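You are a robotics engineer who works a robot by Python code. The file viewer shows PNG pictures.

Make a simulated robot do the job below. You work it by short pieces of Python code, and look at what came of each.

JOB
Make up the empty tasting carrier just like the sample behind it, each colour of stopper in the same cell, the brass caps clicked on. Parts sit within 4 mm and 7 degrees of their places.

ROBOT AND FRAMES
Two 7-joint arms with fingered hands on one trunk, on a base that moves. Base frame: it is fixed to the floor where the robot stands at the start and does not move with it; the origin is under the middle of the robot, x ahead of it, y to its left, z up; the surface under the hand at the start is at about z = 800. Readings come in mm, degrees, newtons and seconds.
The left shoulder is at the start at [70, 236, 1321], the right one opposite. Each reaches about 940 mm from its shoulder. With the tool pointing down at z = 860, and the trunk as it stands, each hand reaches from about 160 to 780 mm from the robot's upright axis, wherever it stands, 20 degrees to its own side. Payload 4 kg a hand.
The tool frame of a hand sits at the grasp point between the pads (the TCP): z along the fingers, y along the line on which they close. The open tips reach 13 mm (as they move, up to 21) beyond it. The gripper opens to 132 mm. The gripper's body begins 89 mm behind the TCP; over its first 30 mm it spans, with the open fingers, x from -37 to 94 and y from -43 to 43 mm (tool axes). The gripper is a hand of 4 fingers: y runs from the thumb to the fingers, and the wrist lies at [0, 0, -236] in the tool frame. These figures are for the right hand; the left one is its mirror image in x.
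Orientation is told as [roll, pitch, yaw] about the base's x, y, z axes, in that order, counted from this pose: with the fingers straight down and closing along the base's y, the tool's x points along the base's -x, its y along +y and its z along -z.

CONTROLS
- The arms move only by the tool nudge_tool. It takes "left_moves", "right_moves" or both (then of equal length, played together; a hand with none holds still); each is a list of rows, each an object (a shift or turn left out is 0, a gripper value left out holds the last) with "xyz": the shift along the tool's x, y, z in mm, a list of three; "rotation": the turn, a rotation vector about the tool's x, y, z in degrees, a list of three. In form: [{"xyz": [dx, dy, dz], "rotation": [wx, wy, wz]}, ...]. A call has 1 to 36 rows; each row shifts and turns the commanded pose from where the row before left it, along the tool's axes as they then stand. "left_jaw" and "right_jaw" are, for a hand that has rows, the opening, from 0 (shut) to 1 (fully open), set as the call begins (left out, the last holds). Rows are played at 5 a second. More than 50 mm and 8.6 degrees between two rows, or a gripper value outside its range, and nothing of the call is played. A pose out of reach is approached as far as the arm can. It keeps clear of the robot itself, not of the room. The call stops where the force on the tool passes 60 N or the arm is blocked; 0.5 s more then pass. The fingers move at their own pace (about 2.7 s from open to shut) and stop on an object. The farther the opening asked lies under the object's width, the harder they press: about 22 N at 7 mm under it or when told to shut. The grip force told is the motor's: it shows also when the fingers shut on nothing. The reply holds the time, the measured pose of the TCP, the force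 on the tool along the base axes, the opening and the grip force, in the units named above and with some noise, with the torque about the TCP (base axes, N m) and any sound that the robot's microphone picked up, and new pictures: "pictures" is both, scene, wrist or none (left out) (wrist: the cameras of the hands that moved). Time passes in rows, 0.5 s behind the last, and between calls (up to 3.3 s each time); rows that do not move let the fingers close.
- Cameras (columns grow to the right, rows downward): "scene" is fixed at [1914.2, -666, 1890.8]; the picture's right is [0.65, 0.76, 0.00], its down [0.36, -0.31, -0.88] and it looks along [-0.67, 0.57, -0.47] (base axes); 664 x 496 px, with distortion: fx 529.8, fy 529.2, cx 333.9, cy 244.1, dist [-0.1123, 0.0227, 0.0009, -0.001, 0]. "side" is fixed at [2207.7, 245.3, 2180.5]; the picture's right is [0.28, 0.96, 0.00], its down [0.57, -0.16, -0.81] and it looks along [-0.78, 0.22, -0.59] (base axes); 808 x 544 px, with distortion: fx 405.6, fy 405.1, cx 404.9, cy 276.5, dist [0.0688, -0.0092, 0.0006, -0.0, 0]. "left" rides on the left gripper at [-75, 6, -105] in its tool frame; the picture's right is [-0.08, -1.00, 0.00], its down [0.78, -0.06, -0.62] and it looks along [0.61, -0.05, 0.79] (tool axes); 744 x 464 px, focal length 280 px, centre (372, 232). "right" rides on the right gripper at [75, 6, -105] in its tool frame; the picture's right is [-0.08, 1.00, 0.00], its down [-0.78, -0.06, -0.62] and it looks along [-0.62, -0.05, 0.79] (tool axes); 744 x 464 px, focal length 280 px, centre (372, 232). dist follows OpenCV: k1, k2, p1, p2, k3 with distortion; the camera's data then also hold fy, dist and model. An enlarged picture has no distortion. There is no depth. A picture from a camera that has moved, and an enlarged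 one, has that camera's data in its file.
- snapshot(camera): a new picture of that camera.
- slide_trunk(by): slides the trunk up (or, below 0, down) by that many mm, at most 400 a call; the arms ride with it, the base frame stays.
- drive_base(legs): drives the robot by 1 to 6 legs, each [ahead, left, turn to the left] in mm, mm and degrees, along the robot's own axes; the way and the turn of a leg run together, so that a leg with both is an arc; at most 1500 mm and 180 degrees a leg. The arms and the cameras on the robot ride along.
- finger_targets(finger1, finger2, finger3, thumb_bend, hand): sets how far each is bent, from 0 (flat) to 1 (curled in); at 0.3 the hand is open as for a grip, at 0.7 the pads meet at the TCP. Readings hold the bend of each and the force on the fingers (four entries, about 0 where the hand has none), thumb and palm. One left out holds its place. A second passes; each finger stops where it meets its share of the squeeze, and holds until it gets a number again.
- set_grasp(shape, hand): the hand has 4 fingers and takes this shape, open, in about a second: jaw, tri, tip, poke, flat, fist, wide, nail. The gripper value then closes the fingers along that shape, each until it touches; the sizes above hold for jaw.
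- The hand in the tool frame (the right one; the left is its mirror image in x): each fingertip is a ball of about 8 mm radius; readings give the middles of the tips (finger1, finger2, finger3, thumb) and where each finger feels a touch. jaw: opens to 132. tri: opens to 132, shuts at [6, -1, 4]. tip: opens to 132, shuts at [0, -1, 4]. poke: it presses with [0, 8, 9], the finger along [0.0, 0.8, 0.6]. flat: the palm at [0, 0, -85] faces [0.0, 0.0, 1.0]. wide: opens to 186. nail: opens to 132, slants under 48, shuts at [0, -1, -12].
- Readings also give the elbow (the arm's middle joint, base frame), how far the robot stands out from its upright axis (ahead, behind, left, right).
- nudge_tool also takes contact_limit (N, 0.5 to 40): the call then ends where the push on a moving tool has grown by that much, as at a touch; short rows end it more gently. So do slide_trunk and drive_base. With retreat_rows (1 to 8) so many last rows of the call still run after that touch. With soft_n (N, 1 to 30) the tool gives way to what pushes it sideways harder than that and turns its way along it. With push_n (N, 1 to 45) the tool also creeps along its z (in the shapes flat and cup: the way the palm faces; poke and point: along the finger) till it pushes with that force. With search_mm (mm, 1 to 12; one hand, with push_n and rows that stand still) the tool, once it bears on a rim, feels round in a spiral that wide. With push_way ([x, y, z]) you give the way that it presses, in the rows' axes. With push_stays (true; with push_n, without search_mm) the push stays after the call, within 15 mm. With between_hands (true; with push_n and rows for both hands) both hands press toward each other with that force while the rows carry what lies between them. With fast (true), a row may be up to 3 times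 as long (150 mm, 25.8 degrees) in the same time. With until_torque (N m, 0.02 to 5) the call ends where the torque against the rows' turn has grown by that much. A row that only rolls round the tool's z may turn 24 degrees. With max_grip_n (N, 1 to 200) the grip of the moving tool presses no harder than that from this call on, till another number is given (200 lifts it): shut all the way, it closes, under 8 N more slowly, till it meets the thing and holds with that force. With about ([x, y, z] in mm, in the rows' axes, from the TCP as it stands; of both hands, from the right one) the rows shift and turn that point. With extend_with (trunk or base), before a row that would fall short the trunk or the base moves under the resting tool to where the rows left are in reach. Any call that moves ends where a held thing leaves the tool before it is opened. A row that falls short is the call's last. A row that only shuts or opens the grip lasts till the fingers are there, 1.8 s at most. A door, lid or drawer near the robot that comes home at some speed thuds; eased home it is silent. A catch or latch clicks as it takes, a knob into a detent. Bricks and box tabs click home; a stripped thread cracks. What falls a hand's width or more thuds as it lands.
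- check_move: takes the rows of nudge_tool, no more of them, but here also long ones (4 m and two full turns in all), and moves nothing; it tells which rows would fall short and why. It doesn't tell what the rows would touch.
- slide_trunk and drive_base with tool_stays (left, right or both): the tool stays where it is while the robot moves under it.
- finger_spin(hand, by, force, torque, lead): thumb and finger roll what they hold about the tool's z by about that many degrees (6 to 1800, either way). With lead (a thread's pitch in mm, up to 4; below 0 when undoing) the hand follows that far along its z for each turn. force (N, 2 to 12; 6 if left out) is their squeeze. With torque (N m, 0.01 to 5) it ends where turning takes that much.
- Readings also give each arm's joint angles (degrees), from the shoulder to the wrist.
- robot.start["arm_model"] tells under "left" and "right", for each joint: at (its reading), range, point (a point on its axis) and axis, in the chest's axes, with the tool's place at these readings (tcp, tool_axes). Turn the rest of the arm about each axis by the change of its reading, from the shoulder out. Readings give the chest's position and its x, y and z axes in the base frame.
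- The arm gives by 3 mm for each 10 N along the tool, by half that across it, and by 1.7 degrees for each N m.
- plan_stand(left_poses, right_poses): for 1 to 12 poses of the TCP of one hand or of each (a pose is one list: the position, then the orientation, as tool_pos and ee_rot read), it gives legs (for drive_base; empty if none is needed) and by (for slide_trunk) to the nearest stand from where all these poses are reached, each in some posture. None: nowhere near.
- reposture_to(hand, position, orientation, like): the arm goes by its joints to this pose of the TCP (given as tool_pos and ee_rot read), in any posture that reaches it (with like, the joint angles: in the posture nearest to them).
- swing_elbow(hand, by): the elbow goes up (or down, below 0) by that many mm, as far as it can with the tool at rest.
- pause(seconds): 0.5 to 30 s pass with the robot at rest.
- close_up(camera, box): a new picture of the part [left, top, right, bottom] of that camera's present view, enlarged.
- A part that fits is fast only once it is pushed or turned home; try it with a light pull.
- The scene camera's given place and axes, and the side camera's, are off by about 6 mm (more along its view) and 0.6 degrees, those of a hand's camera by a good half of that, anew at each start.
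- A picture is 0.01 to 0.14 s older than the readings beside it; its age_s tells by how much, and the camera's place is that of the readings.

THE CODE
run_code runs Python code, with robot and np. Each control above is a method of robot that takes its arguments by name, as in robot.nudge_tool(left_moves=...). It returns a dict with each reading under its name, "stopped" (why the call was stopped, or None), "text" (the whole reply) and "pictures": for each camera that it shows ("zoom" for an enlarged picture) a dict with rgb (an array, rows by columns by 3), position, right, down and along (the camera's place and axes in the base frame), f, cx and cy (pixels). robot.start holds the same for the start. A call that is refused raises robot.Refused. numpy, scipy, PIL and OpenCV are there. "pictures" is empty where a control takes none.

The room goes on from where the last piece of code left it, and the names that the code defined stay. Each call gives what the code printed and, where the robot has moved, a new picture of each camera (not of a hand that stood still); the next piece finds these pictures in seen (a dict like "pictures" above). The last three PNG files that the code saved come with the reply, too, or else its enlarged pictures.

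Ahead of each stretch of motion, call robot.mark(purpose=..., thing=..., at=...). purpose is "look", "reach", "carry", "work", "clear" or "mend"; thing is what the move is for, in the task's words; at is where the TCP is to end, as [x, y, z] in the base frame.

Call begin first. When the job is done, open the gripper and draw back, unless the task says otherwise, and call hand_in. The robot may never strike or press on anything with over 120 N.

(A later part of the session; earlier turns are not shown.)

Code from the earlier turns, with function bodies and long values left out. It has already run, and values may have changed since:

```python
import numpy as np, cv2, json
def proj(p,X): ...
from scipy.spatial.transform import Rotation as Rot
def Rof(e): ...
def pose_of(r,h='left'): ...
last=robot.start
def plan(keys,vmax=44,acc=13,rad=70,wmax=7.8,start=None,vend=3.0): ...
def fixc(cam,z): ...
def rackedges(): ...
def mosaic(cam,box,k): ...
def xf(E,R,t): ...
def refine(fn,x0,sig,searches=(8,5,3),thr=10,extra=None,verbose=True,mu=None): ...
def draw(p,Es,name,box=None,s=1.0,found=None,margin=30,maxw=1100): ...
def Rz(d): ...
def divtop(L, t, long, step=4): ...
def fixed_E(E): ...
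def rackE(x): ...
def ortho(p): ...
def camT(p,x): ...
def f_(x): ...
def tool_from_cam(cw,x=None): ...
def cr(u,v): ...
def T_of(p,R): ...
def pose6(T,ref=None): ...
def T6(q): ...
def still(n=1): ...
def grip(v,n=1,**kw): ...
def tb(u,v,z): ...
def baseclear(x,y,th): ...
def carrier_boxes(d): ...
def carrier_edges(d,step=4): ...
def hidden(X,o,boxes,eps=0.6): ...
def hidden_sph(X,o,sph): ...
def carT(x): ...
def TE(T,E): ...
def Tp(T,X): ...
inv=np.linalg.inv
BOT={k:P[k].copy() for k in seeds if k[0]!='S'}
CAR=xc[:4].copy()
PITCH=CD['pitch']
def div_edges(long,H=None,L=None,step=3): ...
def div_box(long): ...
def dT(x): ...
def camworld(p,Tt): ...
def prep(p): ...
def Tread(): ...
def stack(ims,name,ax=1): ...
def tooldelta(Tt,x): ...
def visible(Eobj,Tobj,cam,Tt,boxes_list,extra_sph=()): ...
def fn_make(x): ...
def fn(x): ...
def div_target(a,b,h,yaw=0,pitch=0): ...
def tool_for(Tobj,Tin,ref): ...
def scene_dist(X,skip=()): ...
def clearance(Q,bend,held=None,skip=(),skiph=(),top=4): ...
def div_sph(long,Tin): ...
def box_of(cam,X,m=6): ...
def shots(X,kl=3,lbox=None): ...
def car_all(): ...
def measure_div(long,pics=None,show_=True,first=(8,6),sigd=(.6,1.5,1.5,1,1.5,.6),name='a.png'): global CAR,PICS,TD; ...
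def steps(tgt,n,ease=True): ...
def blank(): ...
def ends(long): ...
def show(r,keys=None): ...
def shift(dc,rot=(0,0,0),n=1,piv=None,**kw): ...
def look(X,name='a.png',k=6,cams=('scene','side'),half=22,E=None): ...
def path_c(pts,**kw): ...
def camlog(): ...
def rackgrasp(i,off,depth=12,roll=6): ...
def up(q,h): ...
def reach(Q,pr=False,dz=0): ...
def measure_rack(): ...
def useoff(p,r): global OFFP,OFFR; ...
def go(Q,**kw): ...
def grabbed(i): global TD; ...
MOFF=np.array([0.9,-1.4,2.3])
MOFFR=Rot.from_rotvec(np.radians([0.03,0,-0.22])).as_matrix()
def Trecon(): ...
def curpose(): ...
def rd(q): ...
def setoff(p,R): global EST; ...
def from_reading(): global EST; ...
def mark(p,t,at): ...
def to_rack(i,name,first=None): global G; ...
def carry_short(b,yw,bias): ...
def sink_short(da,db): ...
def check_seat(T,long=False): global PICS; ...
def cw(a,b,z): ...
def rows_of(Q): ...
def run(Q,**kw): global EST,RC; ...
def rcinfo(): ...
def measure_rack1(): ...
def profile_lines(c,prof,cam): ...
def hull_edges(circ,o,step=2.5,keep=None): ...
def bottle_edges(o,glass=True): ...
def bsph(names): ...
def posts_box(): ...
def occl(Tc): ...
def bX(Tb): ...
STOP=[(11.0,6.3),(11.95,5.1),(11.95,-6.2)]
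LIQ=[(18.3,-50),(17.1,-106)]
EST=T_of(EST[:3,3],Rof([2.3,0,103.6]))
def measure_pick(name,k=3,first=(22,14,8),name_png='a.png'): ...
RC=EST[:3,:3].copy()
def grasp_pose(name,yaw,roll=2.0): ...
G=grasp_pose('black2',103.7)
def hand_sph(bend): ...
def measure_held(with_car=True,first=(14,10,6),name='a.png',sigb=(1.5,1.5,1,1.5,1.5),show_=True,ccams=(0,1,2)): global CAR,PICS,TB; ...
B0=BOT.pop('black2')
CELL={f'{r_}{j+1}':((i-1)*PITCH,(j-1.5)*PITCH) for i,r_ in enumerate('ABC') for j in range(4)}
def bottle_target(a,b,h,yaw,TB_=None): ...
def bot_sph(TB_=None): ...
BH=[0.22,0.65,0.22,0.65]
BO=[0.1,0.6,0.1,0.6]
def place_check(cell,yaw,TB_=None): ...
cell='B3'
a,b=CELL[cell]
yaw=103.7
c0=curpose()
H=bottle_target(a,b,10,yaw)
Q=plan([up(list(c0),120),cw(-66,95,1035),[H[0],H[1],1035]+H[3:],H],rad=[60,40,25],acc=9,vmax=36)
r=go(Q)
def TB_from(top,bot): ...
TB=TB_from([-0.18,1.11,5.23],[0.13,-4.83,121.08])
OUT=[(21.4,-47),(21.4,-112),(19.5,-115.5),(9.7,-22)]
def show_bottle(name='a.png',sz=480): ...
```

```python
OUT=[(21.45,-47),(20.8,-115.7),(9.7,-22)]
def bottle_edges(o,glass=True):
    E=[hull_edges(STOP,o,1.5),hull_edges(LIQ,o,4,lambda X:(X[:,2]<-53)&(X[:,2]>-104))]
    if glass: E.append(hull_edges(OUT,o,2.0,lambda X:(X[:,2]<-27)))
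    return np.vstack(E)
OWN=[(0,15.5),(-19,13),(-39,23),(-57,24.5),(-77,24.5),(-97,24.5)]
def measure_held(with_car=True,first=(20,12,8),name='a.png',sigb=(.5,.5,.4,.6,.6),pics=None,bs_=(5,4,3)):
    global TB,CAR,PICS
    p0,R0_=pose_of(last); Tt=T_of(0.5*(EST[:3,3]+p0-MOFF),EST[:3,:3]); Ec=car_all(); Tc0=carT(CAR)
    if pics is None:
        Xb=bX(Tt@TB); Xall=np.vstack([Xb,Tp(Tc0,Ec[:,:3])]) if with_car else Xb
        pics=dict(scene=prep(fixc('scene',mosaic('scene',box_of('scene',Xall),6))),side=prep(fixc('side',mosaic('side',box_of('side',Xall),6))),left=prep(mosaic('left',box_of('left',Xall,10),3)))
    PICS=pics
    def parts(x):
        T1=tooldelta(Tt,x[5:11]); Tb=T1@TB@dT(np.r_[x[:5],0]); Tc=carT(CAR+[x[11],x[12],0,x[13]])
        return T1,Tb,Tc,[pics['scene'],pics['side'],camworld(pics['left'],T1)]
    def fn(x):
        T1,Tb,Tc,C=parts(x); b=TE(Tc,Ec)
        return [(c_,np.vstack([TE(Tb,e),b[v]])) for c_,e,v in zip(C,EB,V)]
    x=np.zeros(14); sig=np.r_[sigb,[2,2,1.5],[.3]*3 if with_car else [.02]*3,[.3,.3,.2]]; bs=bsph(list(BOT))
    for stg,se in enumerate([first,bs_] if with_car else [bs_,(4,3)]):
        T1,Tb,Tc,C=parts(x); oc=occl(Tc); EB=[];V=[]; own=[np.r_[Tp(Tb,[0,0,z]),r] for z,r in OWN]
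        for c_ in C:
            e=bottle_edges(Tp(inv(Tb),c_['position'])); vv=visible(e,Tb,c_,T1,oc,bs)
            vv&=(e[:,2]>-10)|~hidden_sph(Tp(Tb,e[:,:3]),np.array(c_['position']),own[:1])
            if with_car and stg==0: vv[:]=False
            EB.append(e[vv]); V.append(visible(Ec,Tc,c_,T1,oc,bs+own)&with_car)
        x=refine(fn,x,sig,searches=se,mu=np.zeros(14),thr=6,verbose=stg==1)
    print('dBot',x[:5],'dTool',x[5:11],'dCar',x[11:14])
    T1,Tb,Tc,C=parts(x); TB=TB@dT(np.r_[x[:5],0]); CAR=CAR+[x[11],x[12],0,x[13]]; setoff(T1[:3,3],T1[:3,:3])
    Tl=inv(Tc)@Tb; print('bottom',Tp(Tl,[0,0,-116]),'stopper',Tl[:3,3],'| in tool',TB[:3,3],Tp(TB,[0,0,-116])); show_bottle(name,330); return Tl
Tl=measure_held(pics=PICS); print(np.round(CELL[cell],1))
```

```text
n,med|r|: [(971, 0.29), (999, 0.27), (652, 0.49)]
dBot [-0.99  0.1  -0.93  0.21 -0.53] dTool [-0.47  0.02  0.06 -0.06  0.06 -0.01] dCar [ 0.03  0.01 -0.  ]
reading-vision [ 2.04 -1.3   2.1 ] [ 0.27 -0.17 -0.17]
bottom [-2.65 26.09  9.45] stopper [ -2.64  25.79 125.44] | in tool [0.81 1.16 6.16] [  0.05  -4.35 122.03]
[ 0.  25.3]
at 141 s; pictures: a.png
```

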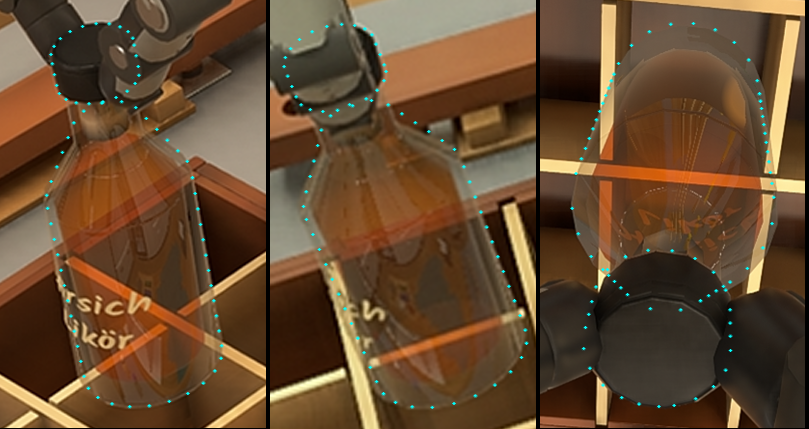

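```python
def insert(cell,gain=0.8,lim=4.0):
    a,b=CELL[cell]; Tl=inv(carT(CAR))@EST@TB; bot=Tp(Tl,[0,0,-116]); ax=Tl[:3,2]
    rot=np.degrees(np.cross(ax,[0,0,1.])); rot=rot*(np.linalg.norm(rot)>0.4)
    tcp=Tp(inv(carT(CAR)),EST[:3,3]); lev=bot-tcp
    def row(f,h):
        r_=rot*f; db=np.cross(np.radians(r_),lev); d=np.array([a-bot[0],b-bot[1],0])*gain*f-db*[1,1,0]; d[2]=h-bot[2]; return list(d)+list(r_)
    h0=bot[2]; pts=[row(0.5,h0-0.3*(h0-2.5)),row(0.9,h0-0.7*(h0-2.5)),row(1,2.5)]+[row(1,h) for h in(0,-2.5,-6,-11,-16,-21,-26,-31,-36,-41,-46,-50,-53,-55.3,-56.8,-57.8)]
    print('bottom',bot,'rot',rot)
    return path_c(pts,contact_limit=lim)
def depth():
    p0,_=pose_of(last); return Tp(inv(carT(CAR)),p0-MOFF+EST[:3,:3]@Tp(TB,[0,0,-116]))
r=insert(cell); print('foot by reading',depth()); blank()
```

```text
bottom [-2.65 26.09  9.45] rot [-0. -0.  0.]
t=145.1; stopped=None; tool_pos=[716.7, -241.2, 931.7]; ee_rot=[2.5, 0.0, 103.6]; contact_force=[0.0, 0.5, -1.8]; torque=[-0.01, -0.03, 0.02]; grip_width=17.1; finger forces=[0.0, 13.8, 0.0, 0.1, 14.0, 0.0]; joint angles=[81.6, 5.3, -116.9, 79.1, -61.1, -0.9, 2.7]
foot by reading [  0.6   24.9  -55.85]
at 145 s; pictures: scene, left, side, z.png
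```

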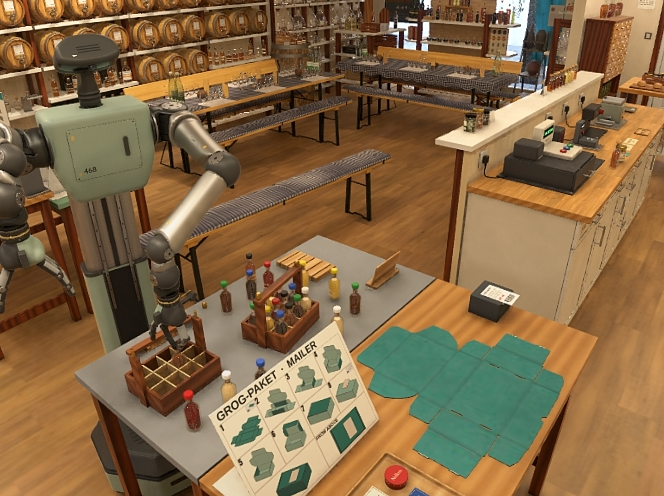

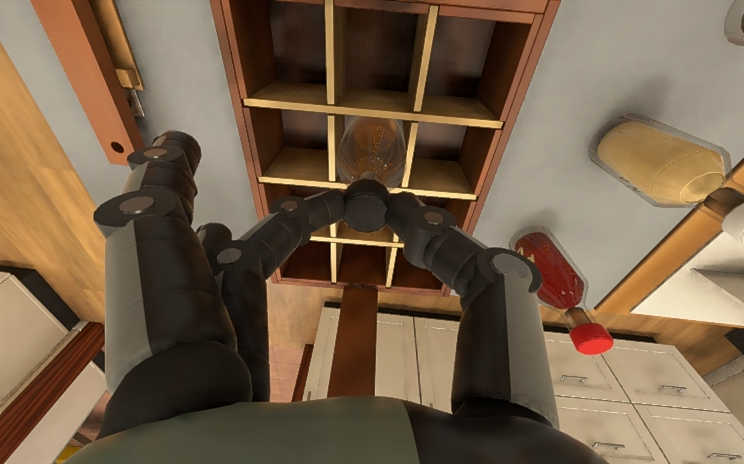

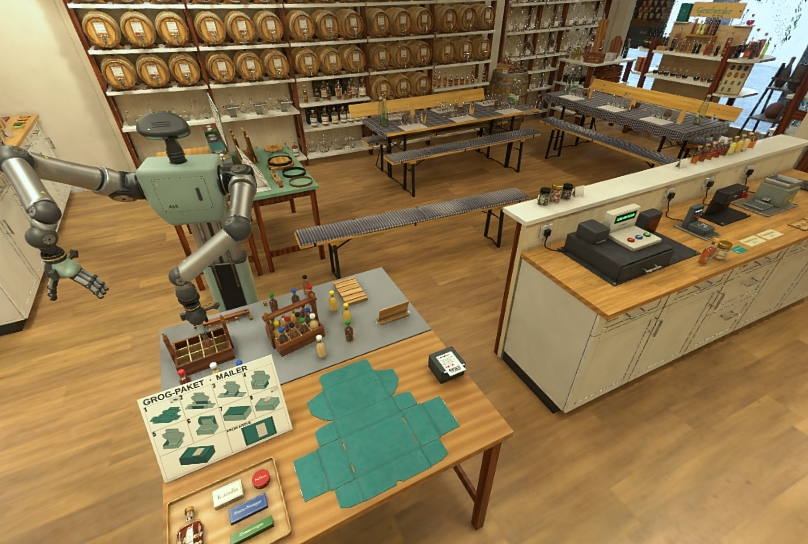

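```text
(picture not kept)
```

```python
Tl=measure_held(first=(10,8),sigb=(.3,.3,.2,.3,.3))
```

```text
n,med|r|: [(856, 0.34), (925, 0.3), (698, 0.45)]
dBot [-0.12 -0.3   0.2   0.06 -0.18] dTool [ 0.04 -0.76 -0.01  0.26 -0.31  0.16] dCar [ 0.09 -0.02 -0.  ]
reading-vision [ 1.48 -0.77  3.28] [ 0.01  0.15 -0.34]
bottom [  0.78  25.09 -56.64] stopper [ 0.17 24.06 59.35] | in tool [0.93 0.86 5.95] [ -0.2   -4.53 121.82]
at 145 s; pictures: a.png
```

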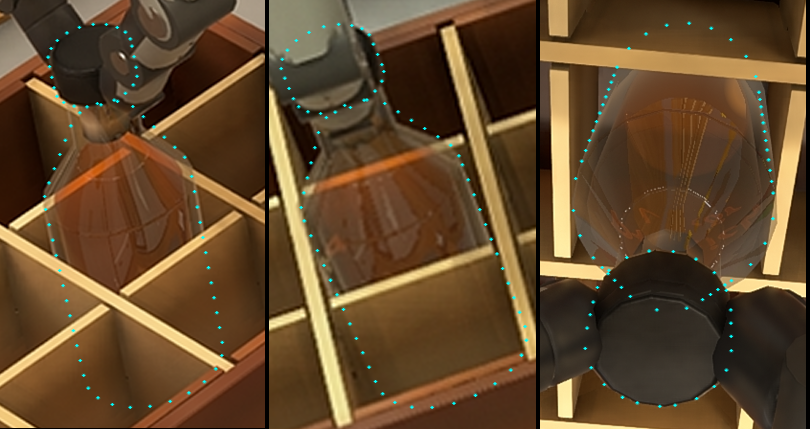

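```python
def release(name,cell,thing,dz=0.0,op=0.27):
    global EST
    c0=curpose(); mark('clear',thing,up(list(c0),40))
    r=run(np.array([c0,up(list(c0),-dz)]),left_jaw=op) if dz else grip(op)
    BOT[name]=Tp(carT(CAR),list(CELL[cell])+[58.9]); return r
def blend_RC(w=0.6):
    global RC
    RC=Rot.from_matrix([RC,EST[:3,:3]]).mean([1-w,w]).as_matrix()
def plan_reach(name,yaw,via,rad=None,lift=45,h=32):
    global G
    G=grasp_pose(name,yaw); c0=curpose()
    Q=plan([up(list(c0),lift)]+via+[up(G,h+35),up(G,h)],rad=rad or [30]+[80]*len(via)+[30])
    print(len(Q)); clearance(Q[2:],BO,top=4); reach(Q); clearance(np.array([up(G,h),G]),BO,top=2,skip=(name,)); clearance(np.array([G,G]),BH,top=2,skip=(name,)); return Q
r=release('black2','B3','black-stoppered bottle',dz=0.6); print(r['left_bend'])
blend_RC()
Q=plan_reach('green1',100,[cw(-80,70,1000),[560,-40,985]]); blank()
```

```text
t=146.8; stopped=None; tool_pos=[714.9, -239.6, 929.8]; ee_rot=[2.5, 0.0, 103.6]; contact_force=[1.2, 0.3, -0.3]; torque=[-0.01, 0.02, -0.03]; grip_width=36.1; finger forces=[0.0, 0.0, 0.1, 0.1, 0.0, 0.0]; joint angles=[81.5, 5.3, -116.9, 79.0, -61.1, -1.0, 2.7]
[0.03, 0.59, 0.0, 0.59]
16
clear: [(('hand', 'black2'), (17.7, 0.0)), (('hand', 'green1'), (18.2, 13.0)), (('hand', 'posts'), (31.2, 3.5)), (('hand', 'blue1'), (88.1, 13.0))]
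joint margins [23, 23, 23, 23, 24, 24, 23, 20, 15, 11, 8, 6, 6, 8, 10]
clear: [(('hand', 'blue1'), (84.8, 1.0)), (('hand', 'sample'), (85.2, 1.0))]
clear: [(('hand', 'blue1'), (84.0, 0.0)), (('hand', 'sample'), (86.8, 1.0))]
at 147 s; pictures: scene, left, side, z.png
```

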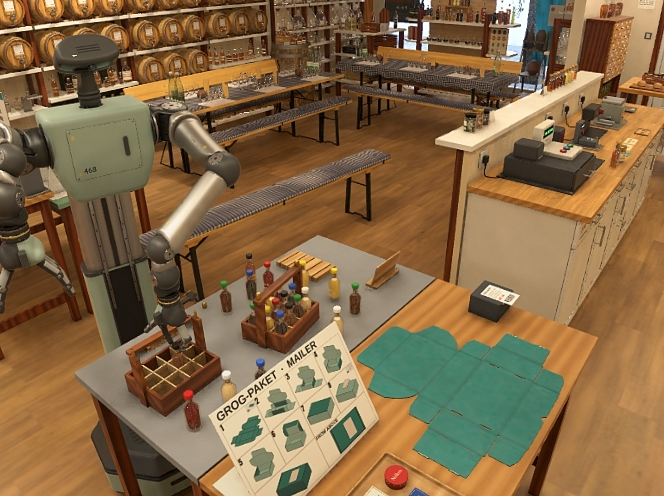

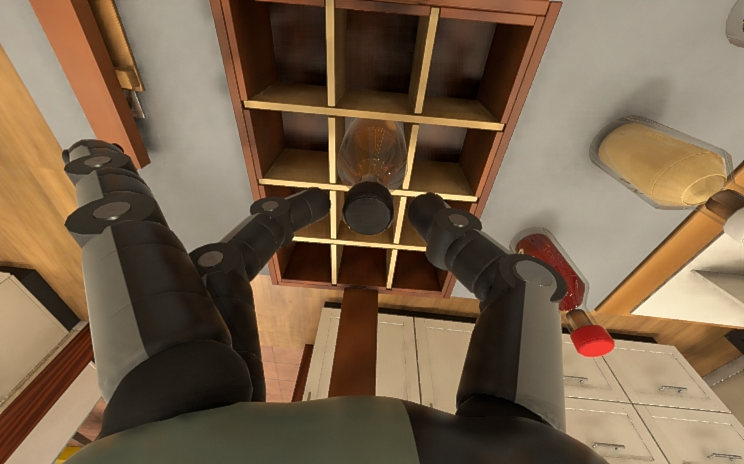

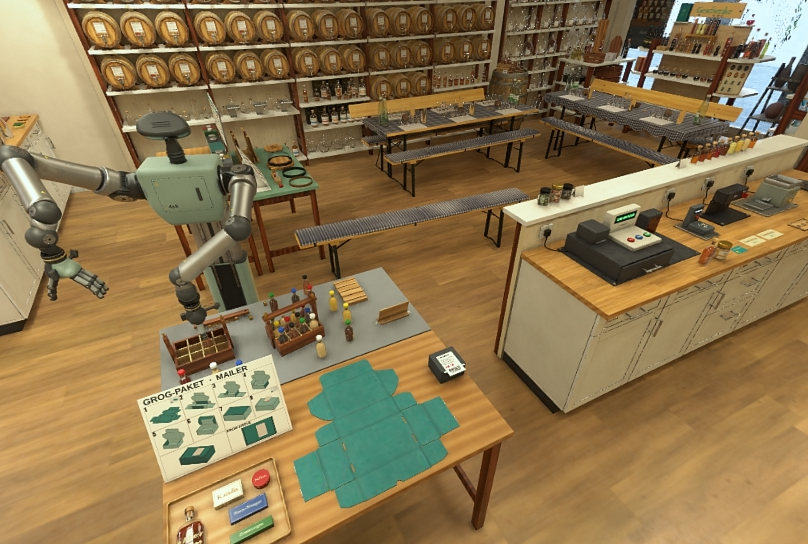

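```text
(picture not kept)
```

```python
def pick(name,thing,Q):
    global TB,B0
    mark('reach',thing,G); go(Q,left_jaw=0.31)
    x=measure_pick(name); d=curpose()[:3]-up(G,32)[:3]; print('off',d); blend_RC(0.4)
    if np.abs(x).max()>6: raise RuntimeError('fit')
    tgt=np.array(G,float); tgt[:2]+=0.15*d[:2]
    run(plan([up(list(tgt),14),list(tgt)],rad=8,vmax=18,acc=8))
    x=measure_pick(name,first=(12,8)); d=EST[:3,:3].T@(curpose()[:3]-G[:3]); print('off in tool',d)
    if abs(d[0])>2.2 or abs(d[1])>4 or abs(d[2])>2.5: raise RuntimeError('off centre')
    close_on(name)
def close_on(name):
    global TB,B0
    r=grip(0.0,n=1,max_grip_n=16); print(r['left_bend'],r['left_touch'])
    TB=inv(EST)@T_of(BOT[name],np.eye(3)); B0=BOT.pop(name); TB[1,3]=0.9
    measure_held(with_car=False,sigb=(1,1,.5,1,1),bs_=(8,6,4))
pick('green1','green-stoppered bottle',Q)
```

```text
t=150.8; stopped=None; tool_pos=[506.3, 41.3, 952.7]; ee_rot=[2.2, 0.0, 99.9]; contact_force=[0.4, -0.1, 0.4]; torque=[-0.01, 0.0, -0.01]; grip_width=40.1; finger forces=[0.1, 0.0, 0.0, 0.2, 0.0, 0.0]; joint angles=[79.0, 61.5, -123.8, 134.7, -60.2, -31.2, -10.1]
n,med|r|: [(215, 0.71)]
dTool [ 0.04  0.99 -2.15] sd [0.03 0.08 0.16]
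reading-vision [ 2.1  -1.16  4.29] [-0.    0.1  -0.16]
a.png origin 244 40 scale 0.924
off [ 1.27  2.22 -2.3 ]
t=151.9; stopped=None; tool_pos=[506.3, 39.5, 923.9]; ee_rot=[2.3, -0.1, 99.2]; contact_force=[-0.1, 0.1, 0.7]; torque=[-0.02, 0.02, -0.03]; grip_width=40.1; finger forces=[0.0, 0.0, 0.0, 0.0, 0.0, 0.1]; joint angles=[74.6, 59.5, -124.2, 130.3, -55.6, -33.1, -14.3]
n,med|r|: [(217, 0.79)]
dTool [-0.97 -0.27 -1.09] sd [0.03 0.07 0.13]
reading-vision [ 3.01 -0.97  4.83] [ 0.04  0.16 -0.51]
a.png origin 236 33 scale 0.787
off in tool [-0.17 -0.38 -0.37]
t=153.4; stopped=None; tool_pos=[506.3, 41.6, 922.5]; ee_rot=[2.3, 0.0, 99.2]; contact_force=[-0.1, -0.6, -0.7]; torque=[-0.01, 0.0, 0.0]; grip_width=18.2; finger forces=[0.0, 11.9, 0.1, 0.0, 11.8, 0.0]; joint angles=[74.6, 59.7, -124.3, 130.2, -55.4, -33.1, -14.7]
  >> left_mean force: [-0.09, 0.04, -0.05]
[0.06, 0.65, 0.05, 0.64] [None, [1.2, 11.0, 4.9], None, [-0.4, -10.7, 4.0]]
n,med|r|: [(185, 0.42), (120, 0.36), (172, 0.82)]
dBot [ 0.82  0.67  1.58 -0.39 -0.06] dTool [-0.26 -1.7  -1.78 -0.    0.01 -0.  ] dCar [0. 0. 0.]
reading-vision [2.22 1.56 4.64] [-0.06  0.13 -0.51]
bottom [-137.88  346.96  -64.85] stopper [-137.8   347.76   51.15] | in tool [-0.35  0.04  3.56] [  0.52  -4.31 119.47]
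at 153 s; pictures: scene, left, side, a.png
```

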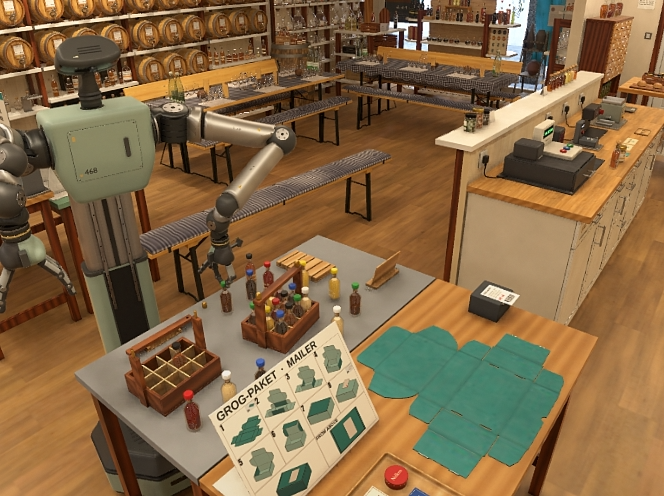

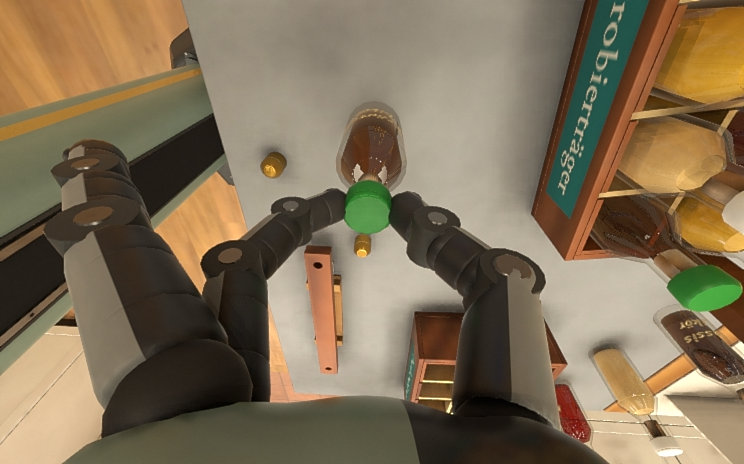

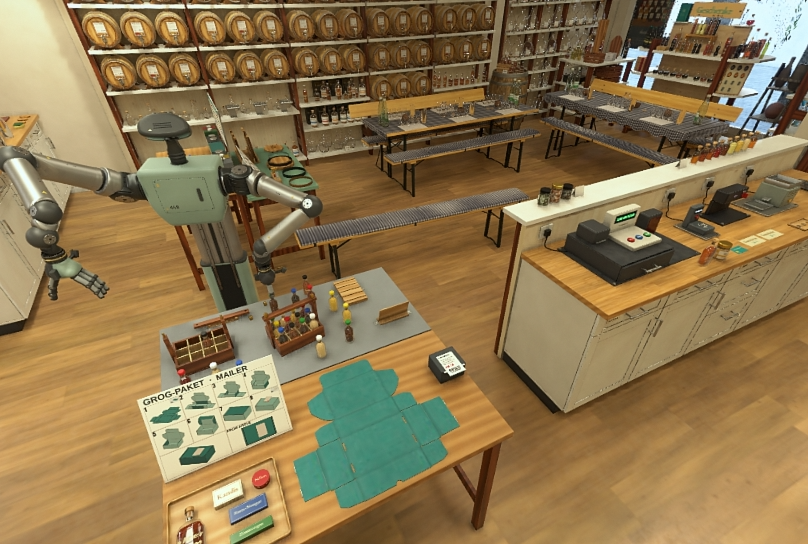

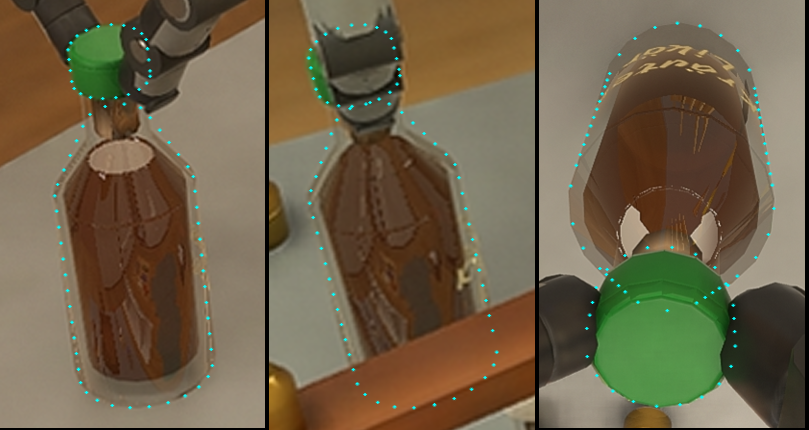

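```python
def measure_pick(name,k=3,first=(22,14,8),name_png='a.png'):
    p0,R0_=pose_of(last); Rm=Rot.from_matrix([EST[:3,:3],MOFFR.T@R0_]).mean().as_matrix()
    Tt=T_of(0.4*EST[:3,3]+0.6*(p0-MOFF-[0,0,0.4]),Rm); Tb=T_of(BOT[name],np.eye(3))
    pic=prep(mosaic('left',box_of('left',bX(Tb),12),k)); pic['ss']=k/2; x=np.zeros(3); oth=bsph([n for n in BOT if n!=name]); z3=np.zeros(3)
    for se in[first,(6,5)]:
        T1=tooldelta(Tt,np.r_[x,z3]); cam=camworld(pic,T1); o=Tp(inv(Tb),cam['position']); E=bottle_edges(o) if se!=first else hull_edges(STOP,o,1.5)
        v=visible(E,Tb,cam,T1,occl(carT(CAR)),oth); v&=(E[:,2]>-10)|~hidden_sph(E[:,:3],o,[np.array([0,0,0,15.5])]); Ew=TE(Tb,E[v])
        x=refine(lambda x:[(camworld(pic,tooldelta(Tt,np.r_[x,z3])),Ew)],x,[1.5,1.5,0.03],searches=se,mu=np.zeros(3),verbose=False)
    T1=tooldelta(Tt,np.r_[x,z3]); print('dTool',x); setoff(T1[:3,3],T1[:3,:3]); draw(camworld(pic,T1),[Ew],name_png,maxw=400); return x
def plan_carry(cell,yaw,via,lift=45,ztop=1030,rad=None,h=11):
    global H
    a,b=CELL[cell]; c0=curpose(); H=bottle_target(a,b,h,yaw)
    Q=plan([up(list(c0),lift)]+via+[[H[0],H[1],ztop]+H[3:],H],rad=rad or [35]+[90]*len(via)+[28],acc=9,vmax=40)
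    print(len(Q)); clearance(Q[2:],[0.2,.65,.2,.65],bot_sph(),top=5,skip=('table',)); reach(Q); place_check(cell,yaw); return Q
TB[2,3]+=1.5; EST[2,3]+=1.5
cell='A1'; Q=plan_carry(cell,103.7,[[560,-130,990],cw(-115,-62,1025)],lift=40,ztop=1028)
```

```text
21
clear: [(('held', 'carrier'), (12.1, 18.0)), (('held', 'posts'), (23.0, 18.0)), (('hand', 'posts'), (29.0, 18.0)), (('held', 'handle'), (41.2, 4.0)), (('held', 'blue1'), (66.6, 0.0))]
joint margins [13, 11, 9, 9, 10, 12, 15, 18, 22, 23, 23, 22, 17, 14, 12, 12, 11, 11, 11, 11]
clear: [(('hand', 'posts'), (15.5, 3.0)), (('hand', 'carrier'), (52.0, 3.0)), (('hand', 'black2'), (81.4, 3.0))]
clear: [(('hand', 'posts'), (15.5, 3.0)), (('hand', 'carrier'), (51.6, 3.0)), (('hand', 'black2'), (80.2, 3.0))]
at 153 s; pictures: none, as the robot has not moved
```

```python
def carry(cell,thing,Q):
    a,b=CELL[cell]; mark('carry',thing,up(H,-68)); r=go(Q); print(r['left_bend'])
    Tl=measure_held(sigb=(.6,.6,1,.6,.6)); print('cell',np.round(CELL[cell],1)); blend_RC(0.5); return Tl
def insert(cell,gain=0.8,lim=4.0):
    a,b=CELL[cell]; Tl=inv(carT(CAR))@EST@TB; bot=Tp(Tl,[0,0,-116]); ax=Tl[:3,2]
    rot=np.degrees(np.cross(ax,[0,0,1.])); rot=rot*(np.linalg.norm(rot)>0.4)
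    tcp=Tp(inv(carT(CAR)),EST[:3,3]); lev=bot-tcp; e=np.array([a-bot[0],b-bot[1],0]); e=e-np.clip(e*(1-gain),-0.8,0.8)
    def row(f,h):
        r_=rot*f; db=np.cross(np.radians(r_),lev); d=e*f-db*[1,1,0]; d[2]=h-bot[2]; return list(d)+list(r_)
    h0=bot[2]; pts=[row(0.45,h0-0.3*(h0-2.5)),row(0.85,h0-0.65*(h0-2.5)),row(1,2.5)]+[row(1,h) for h in(0,-2.5,-6,-11,-16,-21,-26,-31,-36,-41,-46,-50,-53,-55.5,-57.2,-58.3)]
    r=path_c(pts,contact_limit=lim); print('foot by reading',depth()); return r
Tl=carry(cell,'green-stoppered bottle',Q)
```

```text
t=158.6; stopped=None; tool_pos=[687.0, -353.5, 998.3]; ee_rot=[2.0, -0.6, 103.2]; contact_force=[0.9, -0.2, -2.8]; torque=[-0.02, 0.02, 0.01]; grip_width=17.7; finger forces=[0.1, 13.8, 0.1, 0.0, 14.0, 0.0]; joint angles=[87.8, -10.4, -113.2, 73.5, -67.5, 6.1, 12.6]
[0.25, 0.66, 0.26, 0.65]
n,med|r|: [(911, 0.36), (991, 0.33), (594, 0.59)]
dBot [ 0.61 -1.6  -0.29  0.26 -0.38] dTool [-1.64 -1.56  0.14  0.37  0.16 -0.25] dCar [-0.01 -0.01  0.02]
reading-vision [ 1.11 -0.38  2.56] [-0.17 -0.26 -0.24]
bottom [-53.04 -77.62  11.25] stopper [-53.76 -78.81 127.24] | in tool [ 1.34 -0.31  5.32] [  1.82  -5.5  121.2 ]
cell [-50.6 -75.9]
at 159 s; pictures: scene, left, side, a.png
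```

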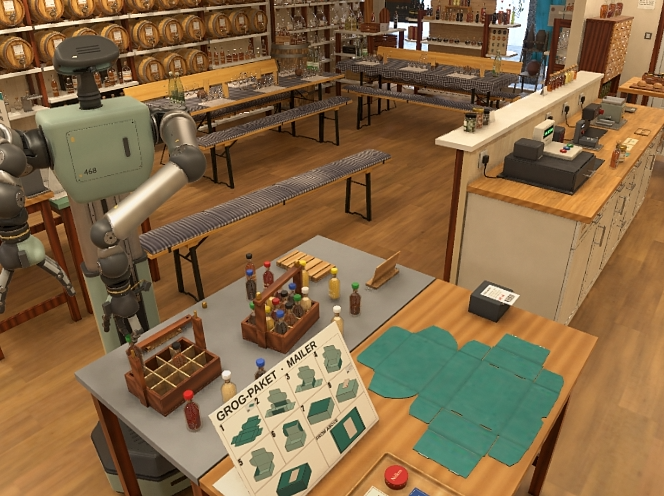

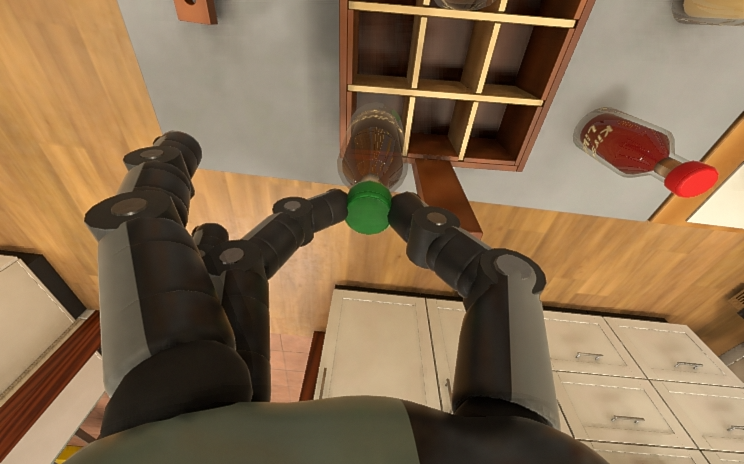

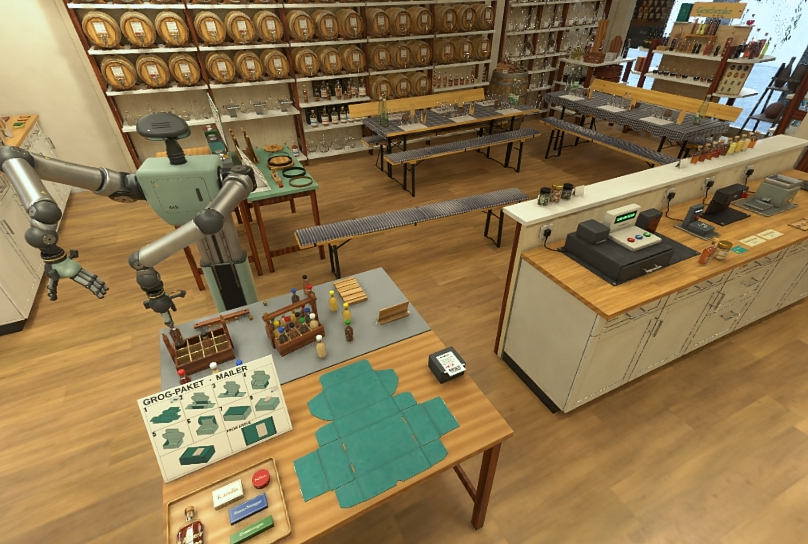

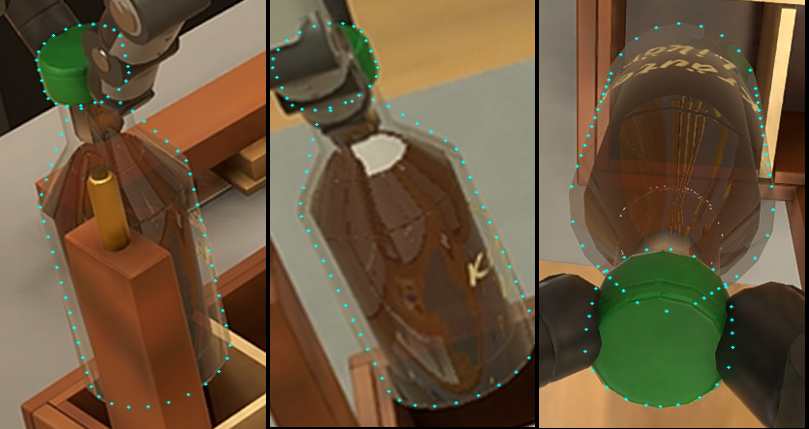

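```python
def put(name,cell,thing):
    r=insert(cell); d=depth()
    if d[2]>-53.5: raise RuntimeError('not down')
    release(name,cell,thing); blend_RC(0.3)
put('green1','A1','green-stoppered bottle')
Q=plan_reach('blue1',100,[[590,-150,985],[530,60,975]]); blank()
```

```text
t=163.2; stopped=stopped in row 19 (left hand): the force on the tool changed by as much as was asked; the commanded pose now lies on the row's line, as far along as the tool got; tool_pos=[690.5, -351.5, 930.2]; ee_rot=[2.4, -0.4, 103.3]; contact_force=[-0.2, 0.2, -1.7]; torque=[-0.03, 0.03, 0.0]; grip_width=17.8; finger forces=[0.0, 14.1, 0.0, 0.1, 14.4, 0.0]; joint angles=[80.5, -12.6, -118.1, 64.9, -62.5, 4.5, 7.7]
  >> stopped in row 19 (left hand): the force on the tool changed by as much as was asked; the commanded pose now lies on the row's line, as far along as the tool got
  (pose from reading; off by [ 1.69 -0.19  1.71] )
foot by reading [-49.14 -76.53 -56.59]
t=164.9; stopped=None; tool_pos=[689.9, -350.3, 930.5]; ee_rot=[2.4, -0.3, 103.4]; contact_force=[-0.3, -0.4, -0.2]; torque=[-0.02, -0.03, -0.04]; grip_width=36.0; finger forces=[0.0, 0.1, 0.0, 0.0, 0.0, 0.0]; joint angles=[80.5, -12.5, -118.1, 64.9, -62.4, 4.4, 7.7]
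  >> left_mean force: [0.0, 0.18, -0.05]
20
clear: [(('hand', 'green1'), (17.5, 0.0)), (('hand', 'blue1'), (18.2, 17.0)), (('hand', 'posts'), (19.9, 0.0)), (('hand', 'black2'), (45.2, 3.25))]
joint margins [10, 12, 14, 18, 22, 23, 24, 24, 22, 17, 14, 11, 10, 9, 8, 9, 10, 12, 13]
clear: [(('hand', 'black1'), (35.4, 1.0)), (('hand', 'sample'), (53.8, 1.0))]
clear: [(('hand', 'black1'), (35.2, 0.0)), (('hand', 'sample'), (55.0, 0.0))]
at 165 s; pictures: scene, left, side, z.png
```

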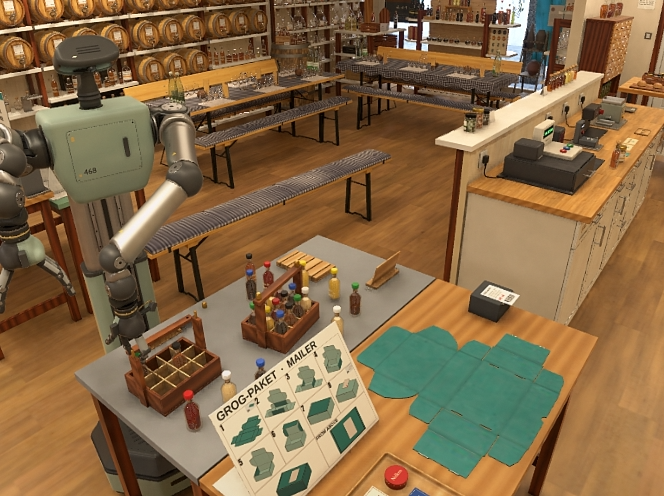

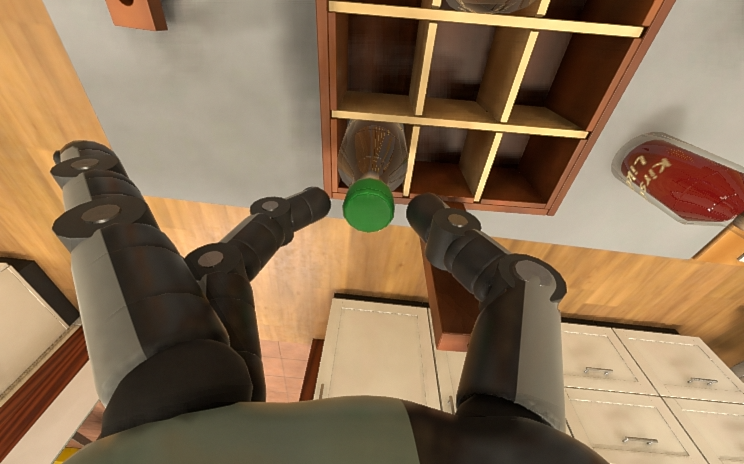

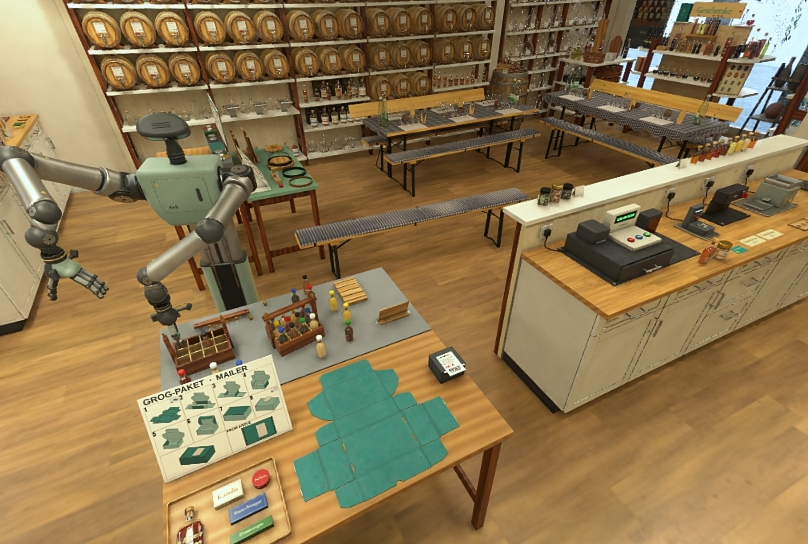

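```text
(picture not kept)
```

```python
def show(r,keys=None):
    print('; '.join(f"{k.replace('left_','')}={str(r[k])[:40]}" for k in (keys or ['t','stopped','left_tool_pos','left_ee_rot','left_contact_force','left_grip_width','left_finger forces']) if k in r))
    known=set(robot.start.keys())|{'left_touch','right_mean force','left_mean force',"left joints allow a turn about the tool's z of"}
    ex=[l for l in r['text'].split('\n') if l.split(':')[0] not in known and not l.startswith('stopped in row')]
    if ex: print('  >>',' | '.join(ex))
def plan_carry(cell,yaw,via,lift=45,ztop=1030,rad=None,h=11,bias=(0,0)):
    global H
    a,b=CELL[cell]; c0=curpose(); H=bottle_target(a+bias[0],b+bias[1],h,yaw)
    Q=plan([up(list(c0),lift)]+via+[[H[0],H[1],ztop]+H[3:],H],rad=rad or [35]+[90]*len(via)+[28],acc=9,vmax=40)
    print(len(Q)); clearance(Q[2:],[0.2,.65,.2,.65],bot_sph(),top=5,skip=('table',)); reach(Q); place_check(cell,yaw); return Q
pick('blue1','blue-stoppered bottle',Q)
cell='B4'; Q=plan_carry(cell,103.7,[[560,-40,990],cw(-95,72,1030)],lift=40,ztop=1032,bias=(0,-2),rad=[35,90,55,28])
```

```text
t=169.3; stopped=None; tool_pos=[497.4, 149.6, 949.8]; ee_rot=[2.2, 0.4, 100.1]; contact_force=[-0.2, -0.4, 0.4]; grip_width=41.6; finger forces=[0.0, 0.1, 0.0, 0.0, 0.0, 0.0]
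dTool [ 0.01  2.63 -0.05]
reading-vision [ 0.16 -2.86  1.31] [-0.2   0.06 -0.06]
a.png origin 252 49 scale 0.8157
off [-1.09  4.39 -2.22]
t=171.3; stopped=None; tool_pos=[499.3, 145.0, 918.6]; ee_rot=[1.9, 0.0, 99.6]; contact_force=[0.8, -0.5, -1.1]; grip_width=41.6; finger forces=[0.0, 0.1, 0.0, 0.0, 0.0, 0.0]
dTool [ 0.32 -1.13 -0.07]
reading-vision [ 0.68 -1.2   1.65] [ 0.02 -0.05 -0.31]
a.png origin 235 24 scale 0.6912
off in tool [ 1.89 -0.03  1.76]
t=173.2; stopped=None; tool_pos=[500.3, 144.3, 917.8]; ee_rot=[1.9, 0.0, 99.6]; contact_force=[1.4, 0.3, 0.1]; grip_width=15.8; finger forces=[0.1, 14.4, 0.1, 0.0, 13.9, 0.1]
[0.09, 0.66, 0.11, 0.65] [None, [-1.1, 9.0, 4.9], None, [-2.1, -10.6, 2.8]]
n,med|r|: [(127, 0.43), (86, 0.59), (136, 0.27)]
dBot [ 1.36 -2.27 -2.42 -0.96 -0.  ] dTool [ 0.73  4.15  4.14  0.01 -0.    0.  ] dCar [0. 0. 0.]
reading-vision [ 0.56 -5.8  -2.57] [ 0.01 -0.05 -0.31]
bottom [-116.23  452.97  -64.2 ] stopper [-115.78  454.85   51.78] | in tool [ 0.58 -0.13  5.43] [  2.47  -3.75 121.36]
21
clear: [(('held', 'black2'), (5.3, 18.0)), (('held', 'posts'), (8.2, 18.0)), (('held', 'carrier'), (13.0, 18.0)), (('hand', 'posts'), (25.1, 18.0)), (('held', 'red1'), (38.4, 0.0))]
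joint margins [17, 14, 12, 11, 10, 10, 10, 12, 14, 17, 21, 23, 23, 24, 24, 24, 24, 24, 24, 24]
clear: [(('hand', 'posts'), (17.6, 3.0)), (('hand', 'black2'), (30.9, 3.0)), (('hand', 'carrier'), (55.2, 3.0))]
clear: [(('hand', 'posts'), (19.3, 1.75)), (('hand', 'black2'), (34.4, 3.0)), (('hand', 'carrier'), (55.0, 3.0))]
at 173 s; pictures: scene, left, side, a.png
```

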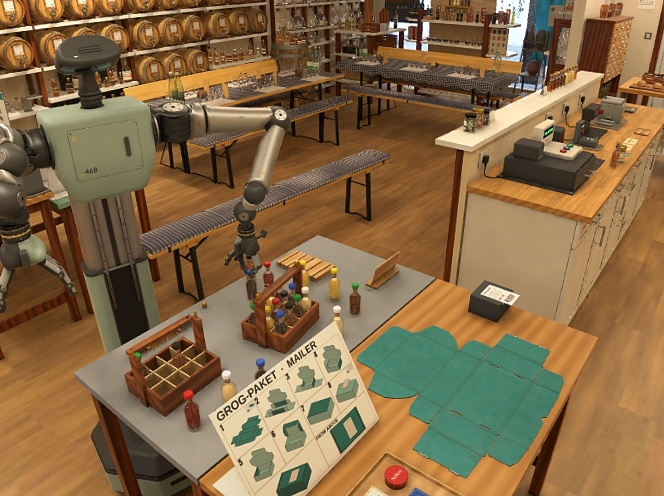

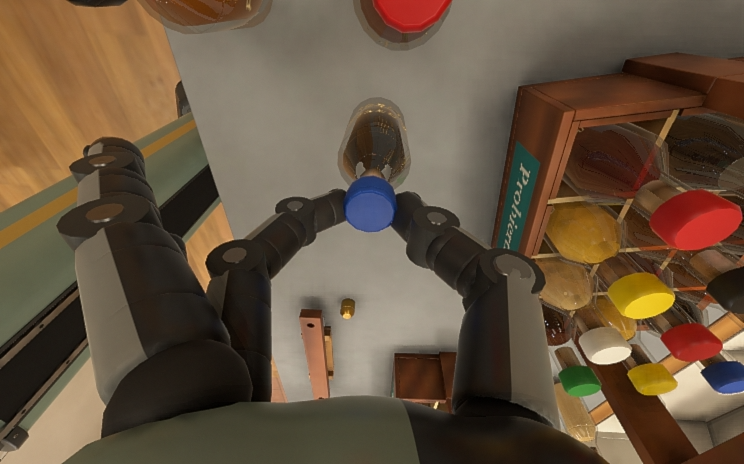

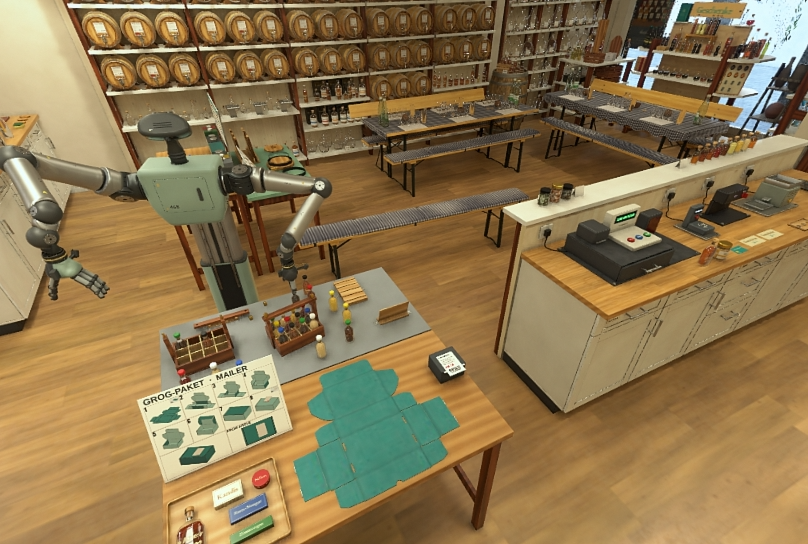

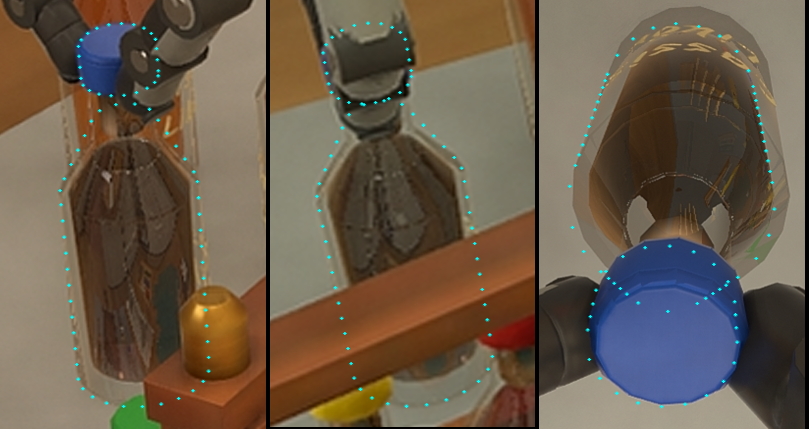

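```python
def measure_inhand(name='a.png',pics=None):
    global TB,PICS
    Tb=EST@TB; pic=prep(mosaic('left',box_of('left',bX(Tb),12),3)) if pics is None else pics; cam=camworld(pic,EST); cam['ss']=1.0
    def obj(x): return EST@T_of(TB[:3,3]+[x[0],x[1],0],Rot.from_rotvec(np.radians([x[2],x[3],0])).as_matrix()@TB[:3,:3])
    x=np.zeros(4)
    for stg,se in enumerate([(20,12,8),(9,6,5)]):
        T=obj(x); o=Tp(inv(T),cam['position']); E=hull_edges(STOP,o,1.0) if stg==0 else np.vstack([hull_edges(STOP,o,1.0),hull_edges(OUT,o,1.5,lambda X:X[:,2]<-27),hull_edges(LIQ,o,4,lambda X:(X[:,2]<-53)&(X[:,2]>-104))])
        v=visible(E,T,cam,EST,[]); v&=(E[:,2]>-10)|~hidden_sph(E[:,:3],o,[np.array([0,0,0,15.5])]); E=E[v]
        x=refine(lambda x:[(cam,TE(obj(x),E))],x,[2,2]+([.01,.01] if stg==0 else [1,1]),searches=se,mu=np.zeros(4),thr=6,verbose=stg==1)
    TB=inv(EST)@obj(x); print('d',x,'in tool',TB[:3,3],Tp(TB,[0,0,-116]))
    T=EST@TB; o=Tp(inv(T),cam['position']); draw(cam,[TE(T,np.vstack([hull_edges(OUT,o,6),hull_edges(STOP,o,4)]))],name,maxw=500)
def close_on(name):
    global TB,B0
    r=grip(0.0,n=1,max_grip_n=16); print(r['left_bend'],r['left_touch'])
    TB=inv(EST)@T_of(BOT[name],np.eye(3)); B0=BOT.pop(name); measure_inhand()
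EST[:3,3]=np.array([498.6,146.0,916.6]); TB=inv(EST)@T_of(B0,np.eye(3)); print(TB[:3,3])
measure_inhand()
```

```text
[-2.08 -0.41  2.69]
n,med|r|: [(229, 0.9)]
d [-0.02 -0.65  0.63 -1.2 ] in tool [-2.1  -1.06  2.69] [ -4.53  -6.28 118.55]
a.png origin 239 25 scale 0.8455
at 173 s; pictures: a.png
```

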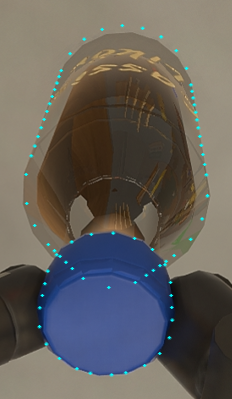

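```python
def plumb_TB():
    global TB
    TB=T_of(TB[:3,3],EST[:3,:3].T)
_mi=measure_inhand
def close_on(name):
    global TB,B0
    r=grip(0.0,n=1,max_grip_n=16); print(r['left_bend'],r['left_touch'])
    TB=inv(EST)@T_of(BOT[name],np.eye(3)); B0=BOT.pop(name); measure_inhand(); plumb_TB()
plumb_TB()
cell='B4'; Q=plan_carry(cell,103.7,[[560,-40,990],cw(-95,70,1035)],lift=40,ztop=1040,bias=(0,-3),rad=[35,90,55,22],h=25)
Tl=carry(cell,'blue-stoppered bottle',Q)
```

```text
21
clear: [(('held', 'black2'), (9.1, 18.0)), (('held', 'posts'), (9.2, 18.0)), (('held', 'carrier'), (26.4, 18.0)), (('hand', 'posts'), (29.0, 18.0)), (('held', 'red1'), (38.5, 0.0))]
joint margins [17, 14, 12, 11, 10, 10, 10, 12, 14, 17, 21, 23, 24, 24, 24, 24, 24, 24, 24, 24]
clear: [(('hand', 'posts'), (18.9, 3.0)), (('hand', 'black2'), (28.0, 2.75)), (('hand', 'carrier'), (53.7, 3.0))]
clear: [(('hand', 'posts'), (18.9, 3.0)), (('hand', 'black2'), (31.6, 3.0)), (('hand', 'carrier'), (53.4, 3.0))]
t=178.2; stopped=None; tool_pos=[701.7, -197.9, 1012.8]; ee_rot=[1.8, 0.2, 103.3]; contact_force=[-0.7, -0.1, -2.3]; grip_width=15.0; finger forces=[0.0, 14.0, 0.1, 0.0, 13.6, 0.1]
[0.25, 0.66, 0.27, 0.65]
n,med|r|: [(874, 0.39), (916, 0.3), (569, 0.53)]
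dBot [ 0.23  0.89  0.52 -0.05 -0.05] dTool [ 0.4  -1.36  0.49 -0.25 -0.12 -0.18] dCar [-0.03  0.07 -0.05]
reading-vision [-0.2  -0.05  3.62] [ 0.1  -0.07 -0.22]
bottom [-0.06 71.7  27.81] stopper [ -0.26  72.38 143.8 ] | in tool [-2.94 -1.43  2.16] [ -2.83  -5.45 118.09]
cell [ 0.  75.9]
at 178 s; pictures: scene, left, side, a.png
```

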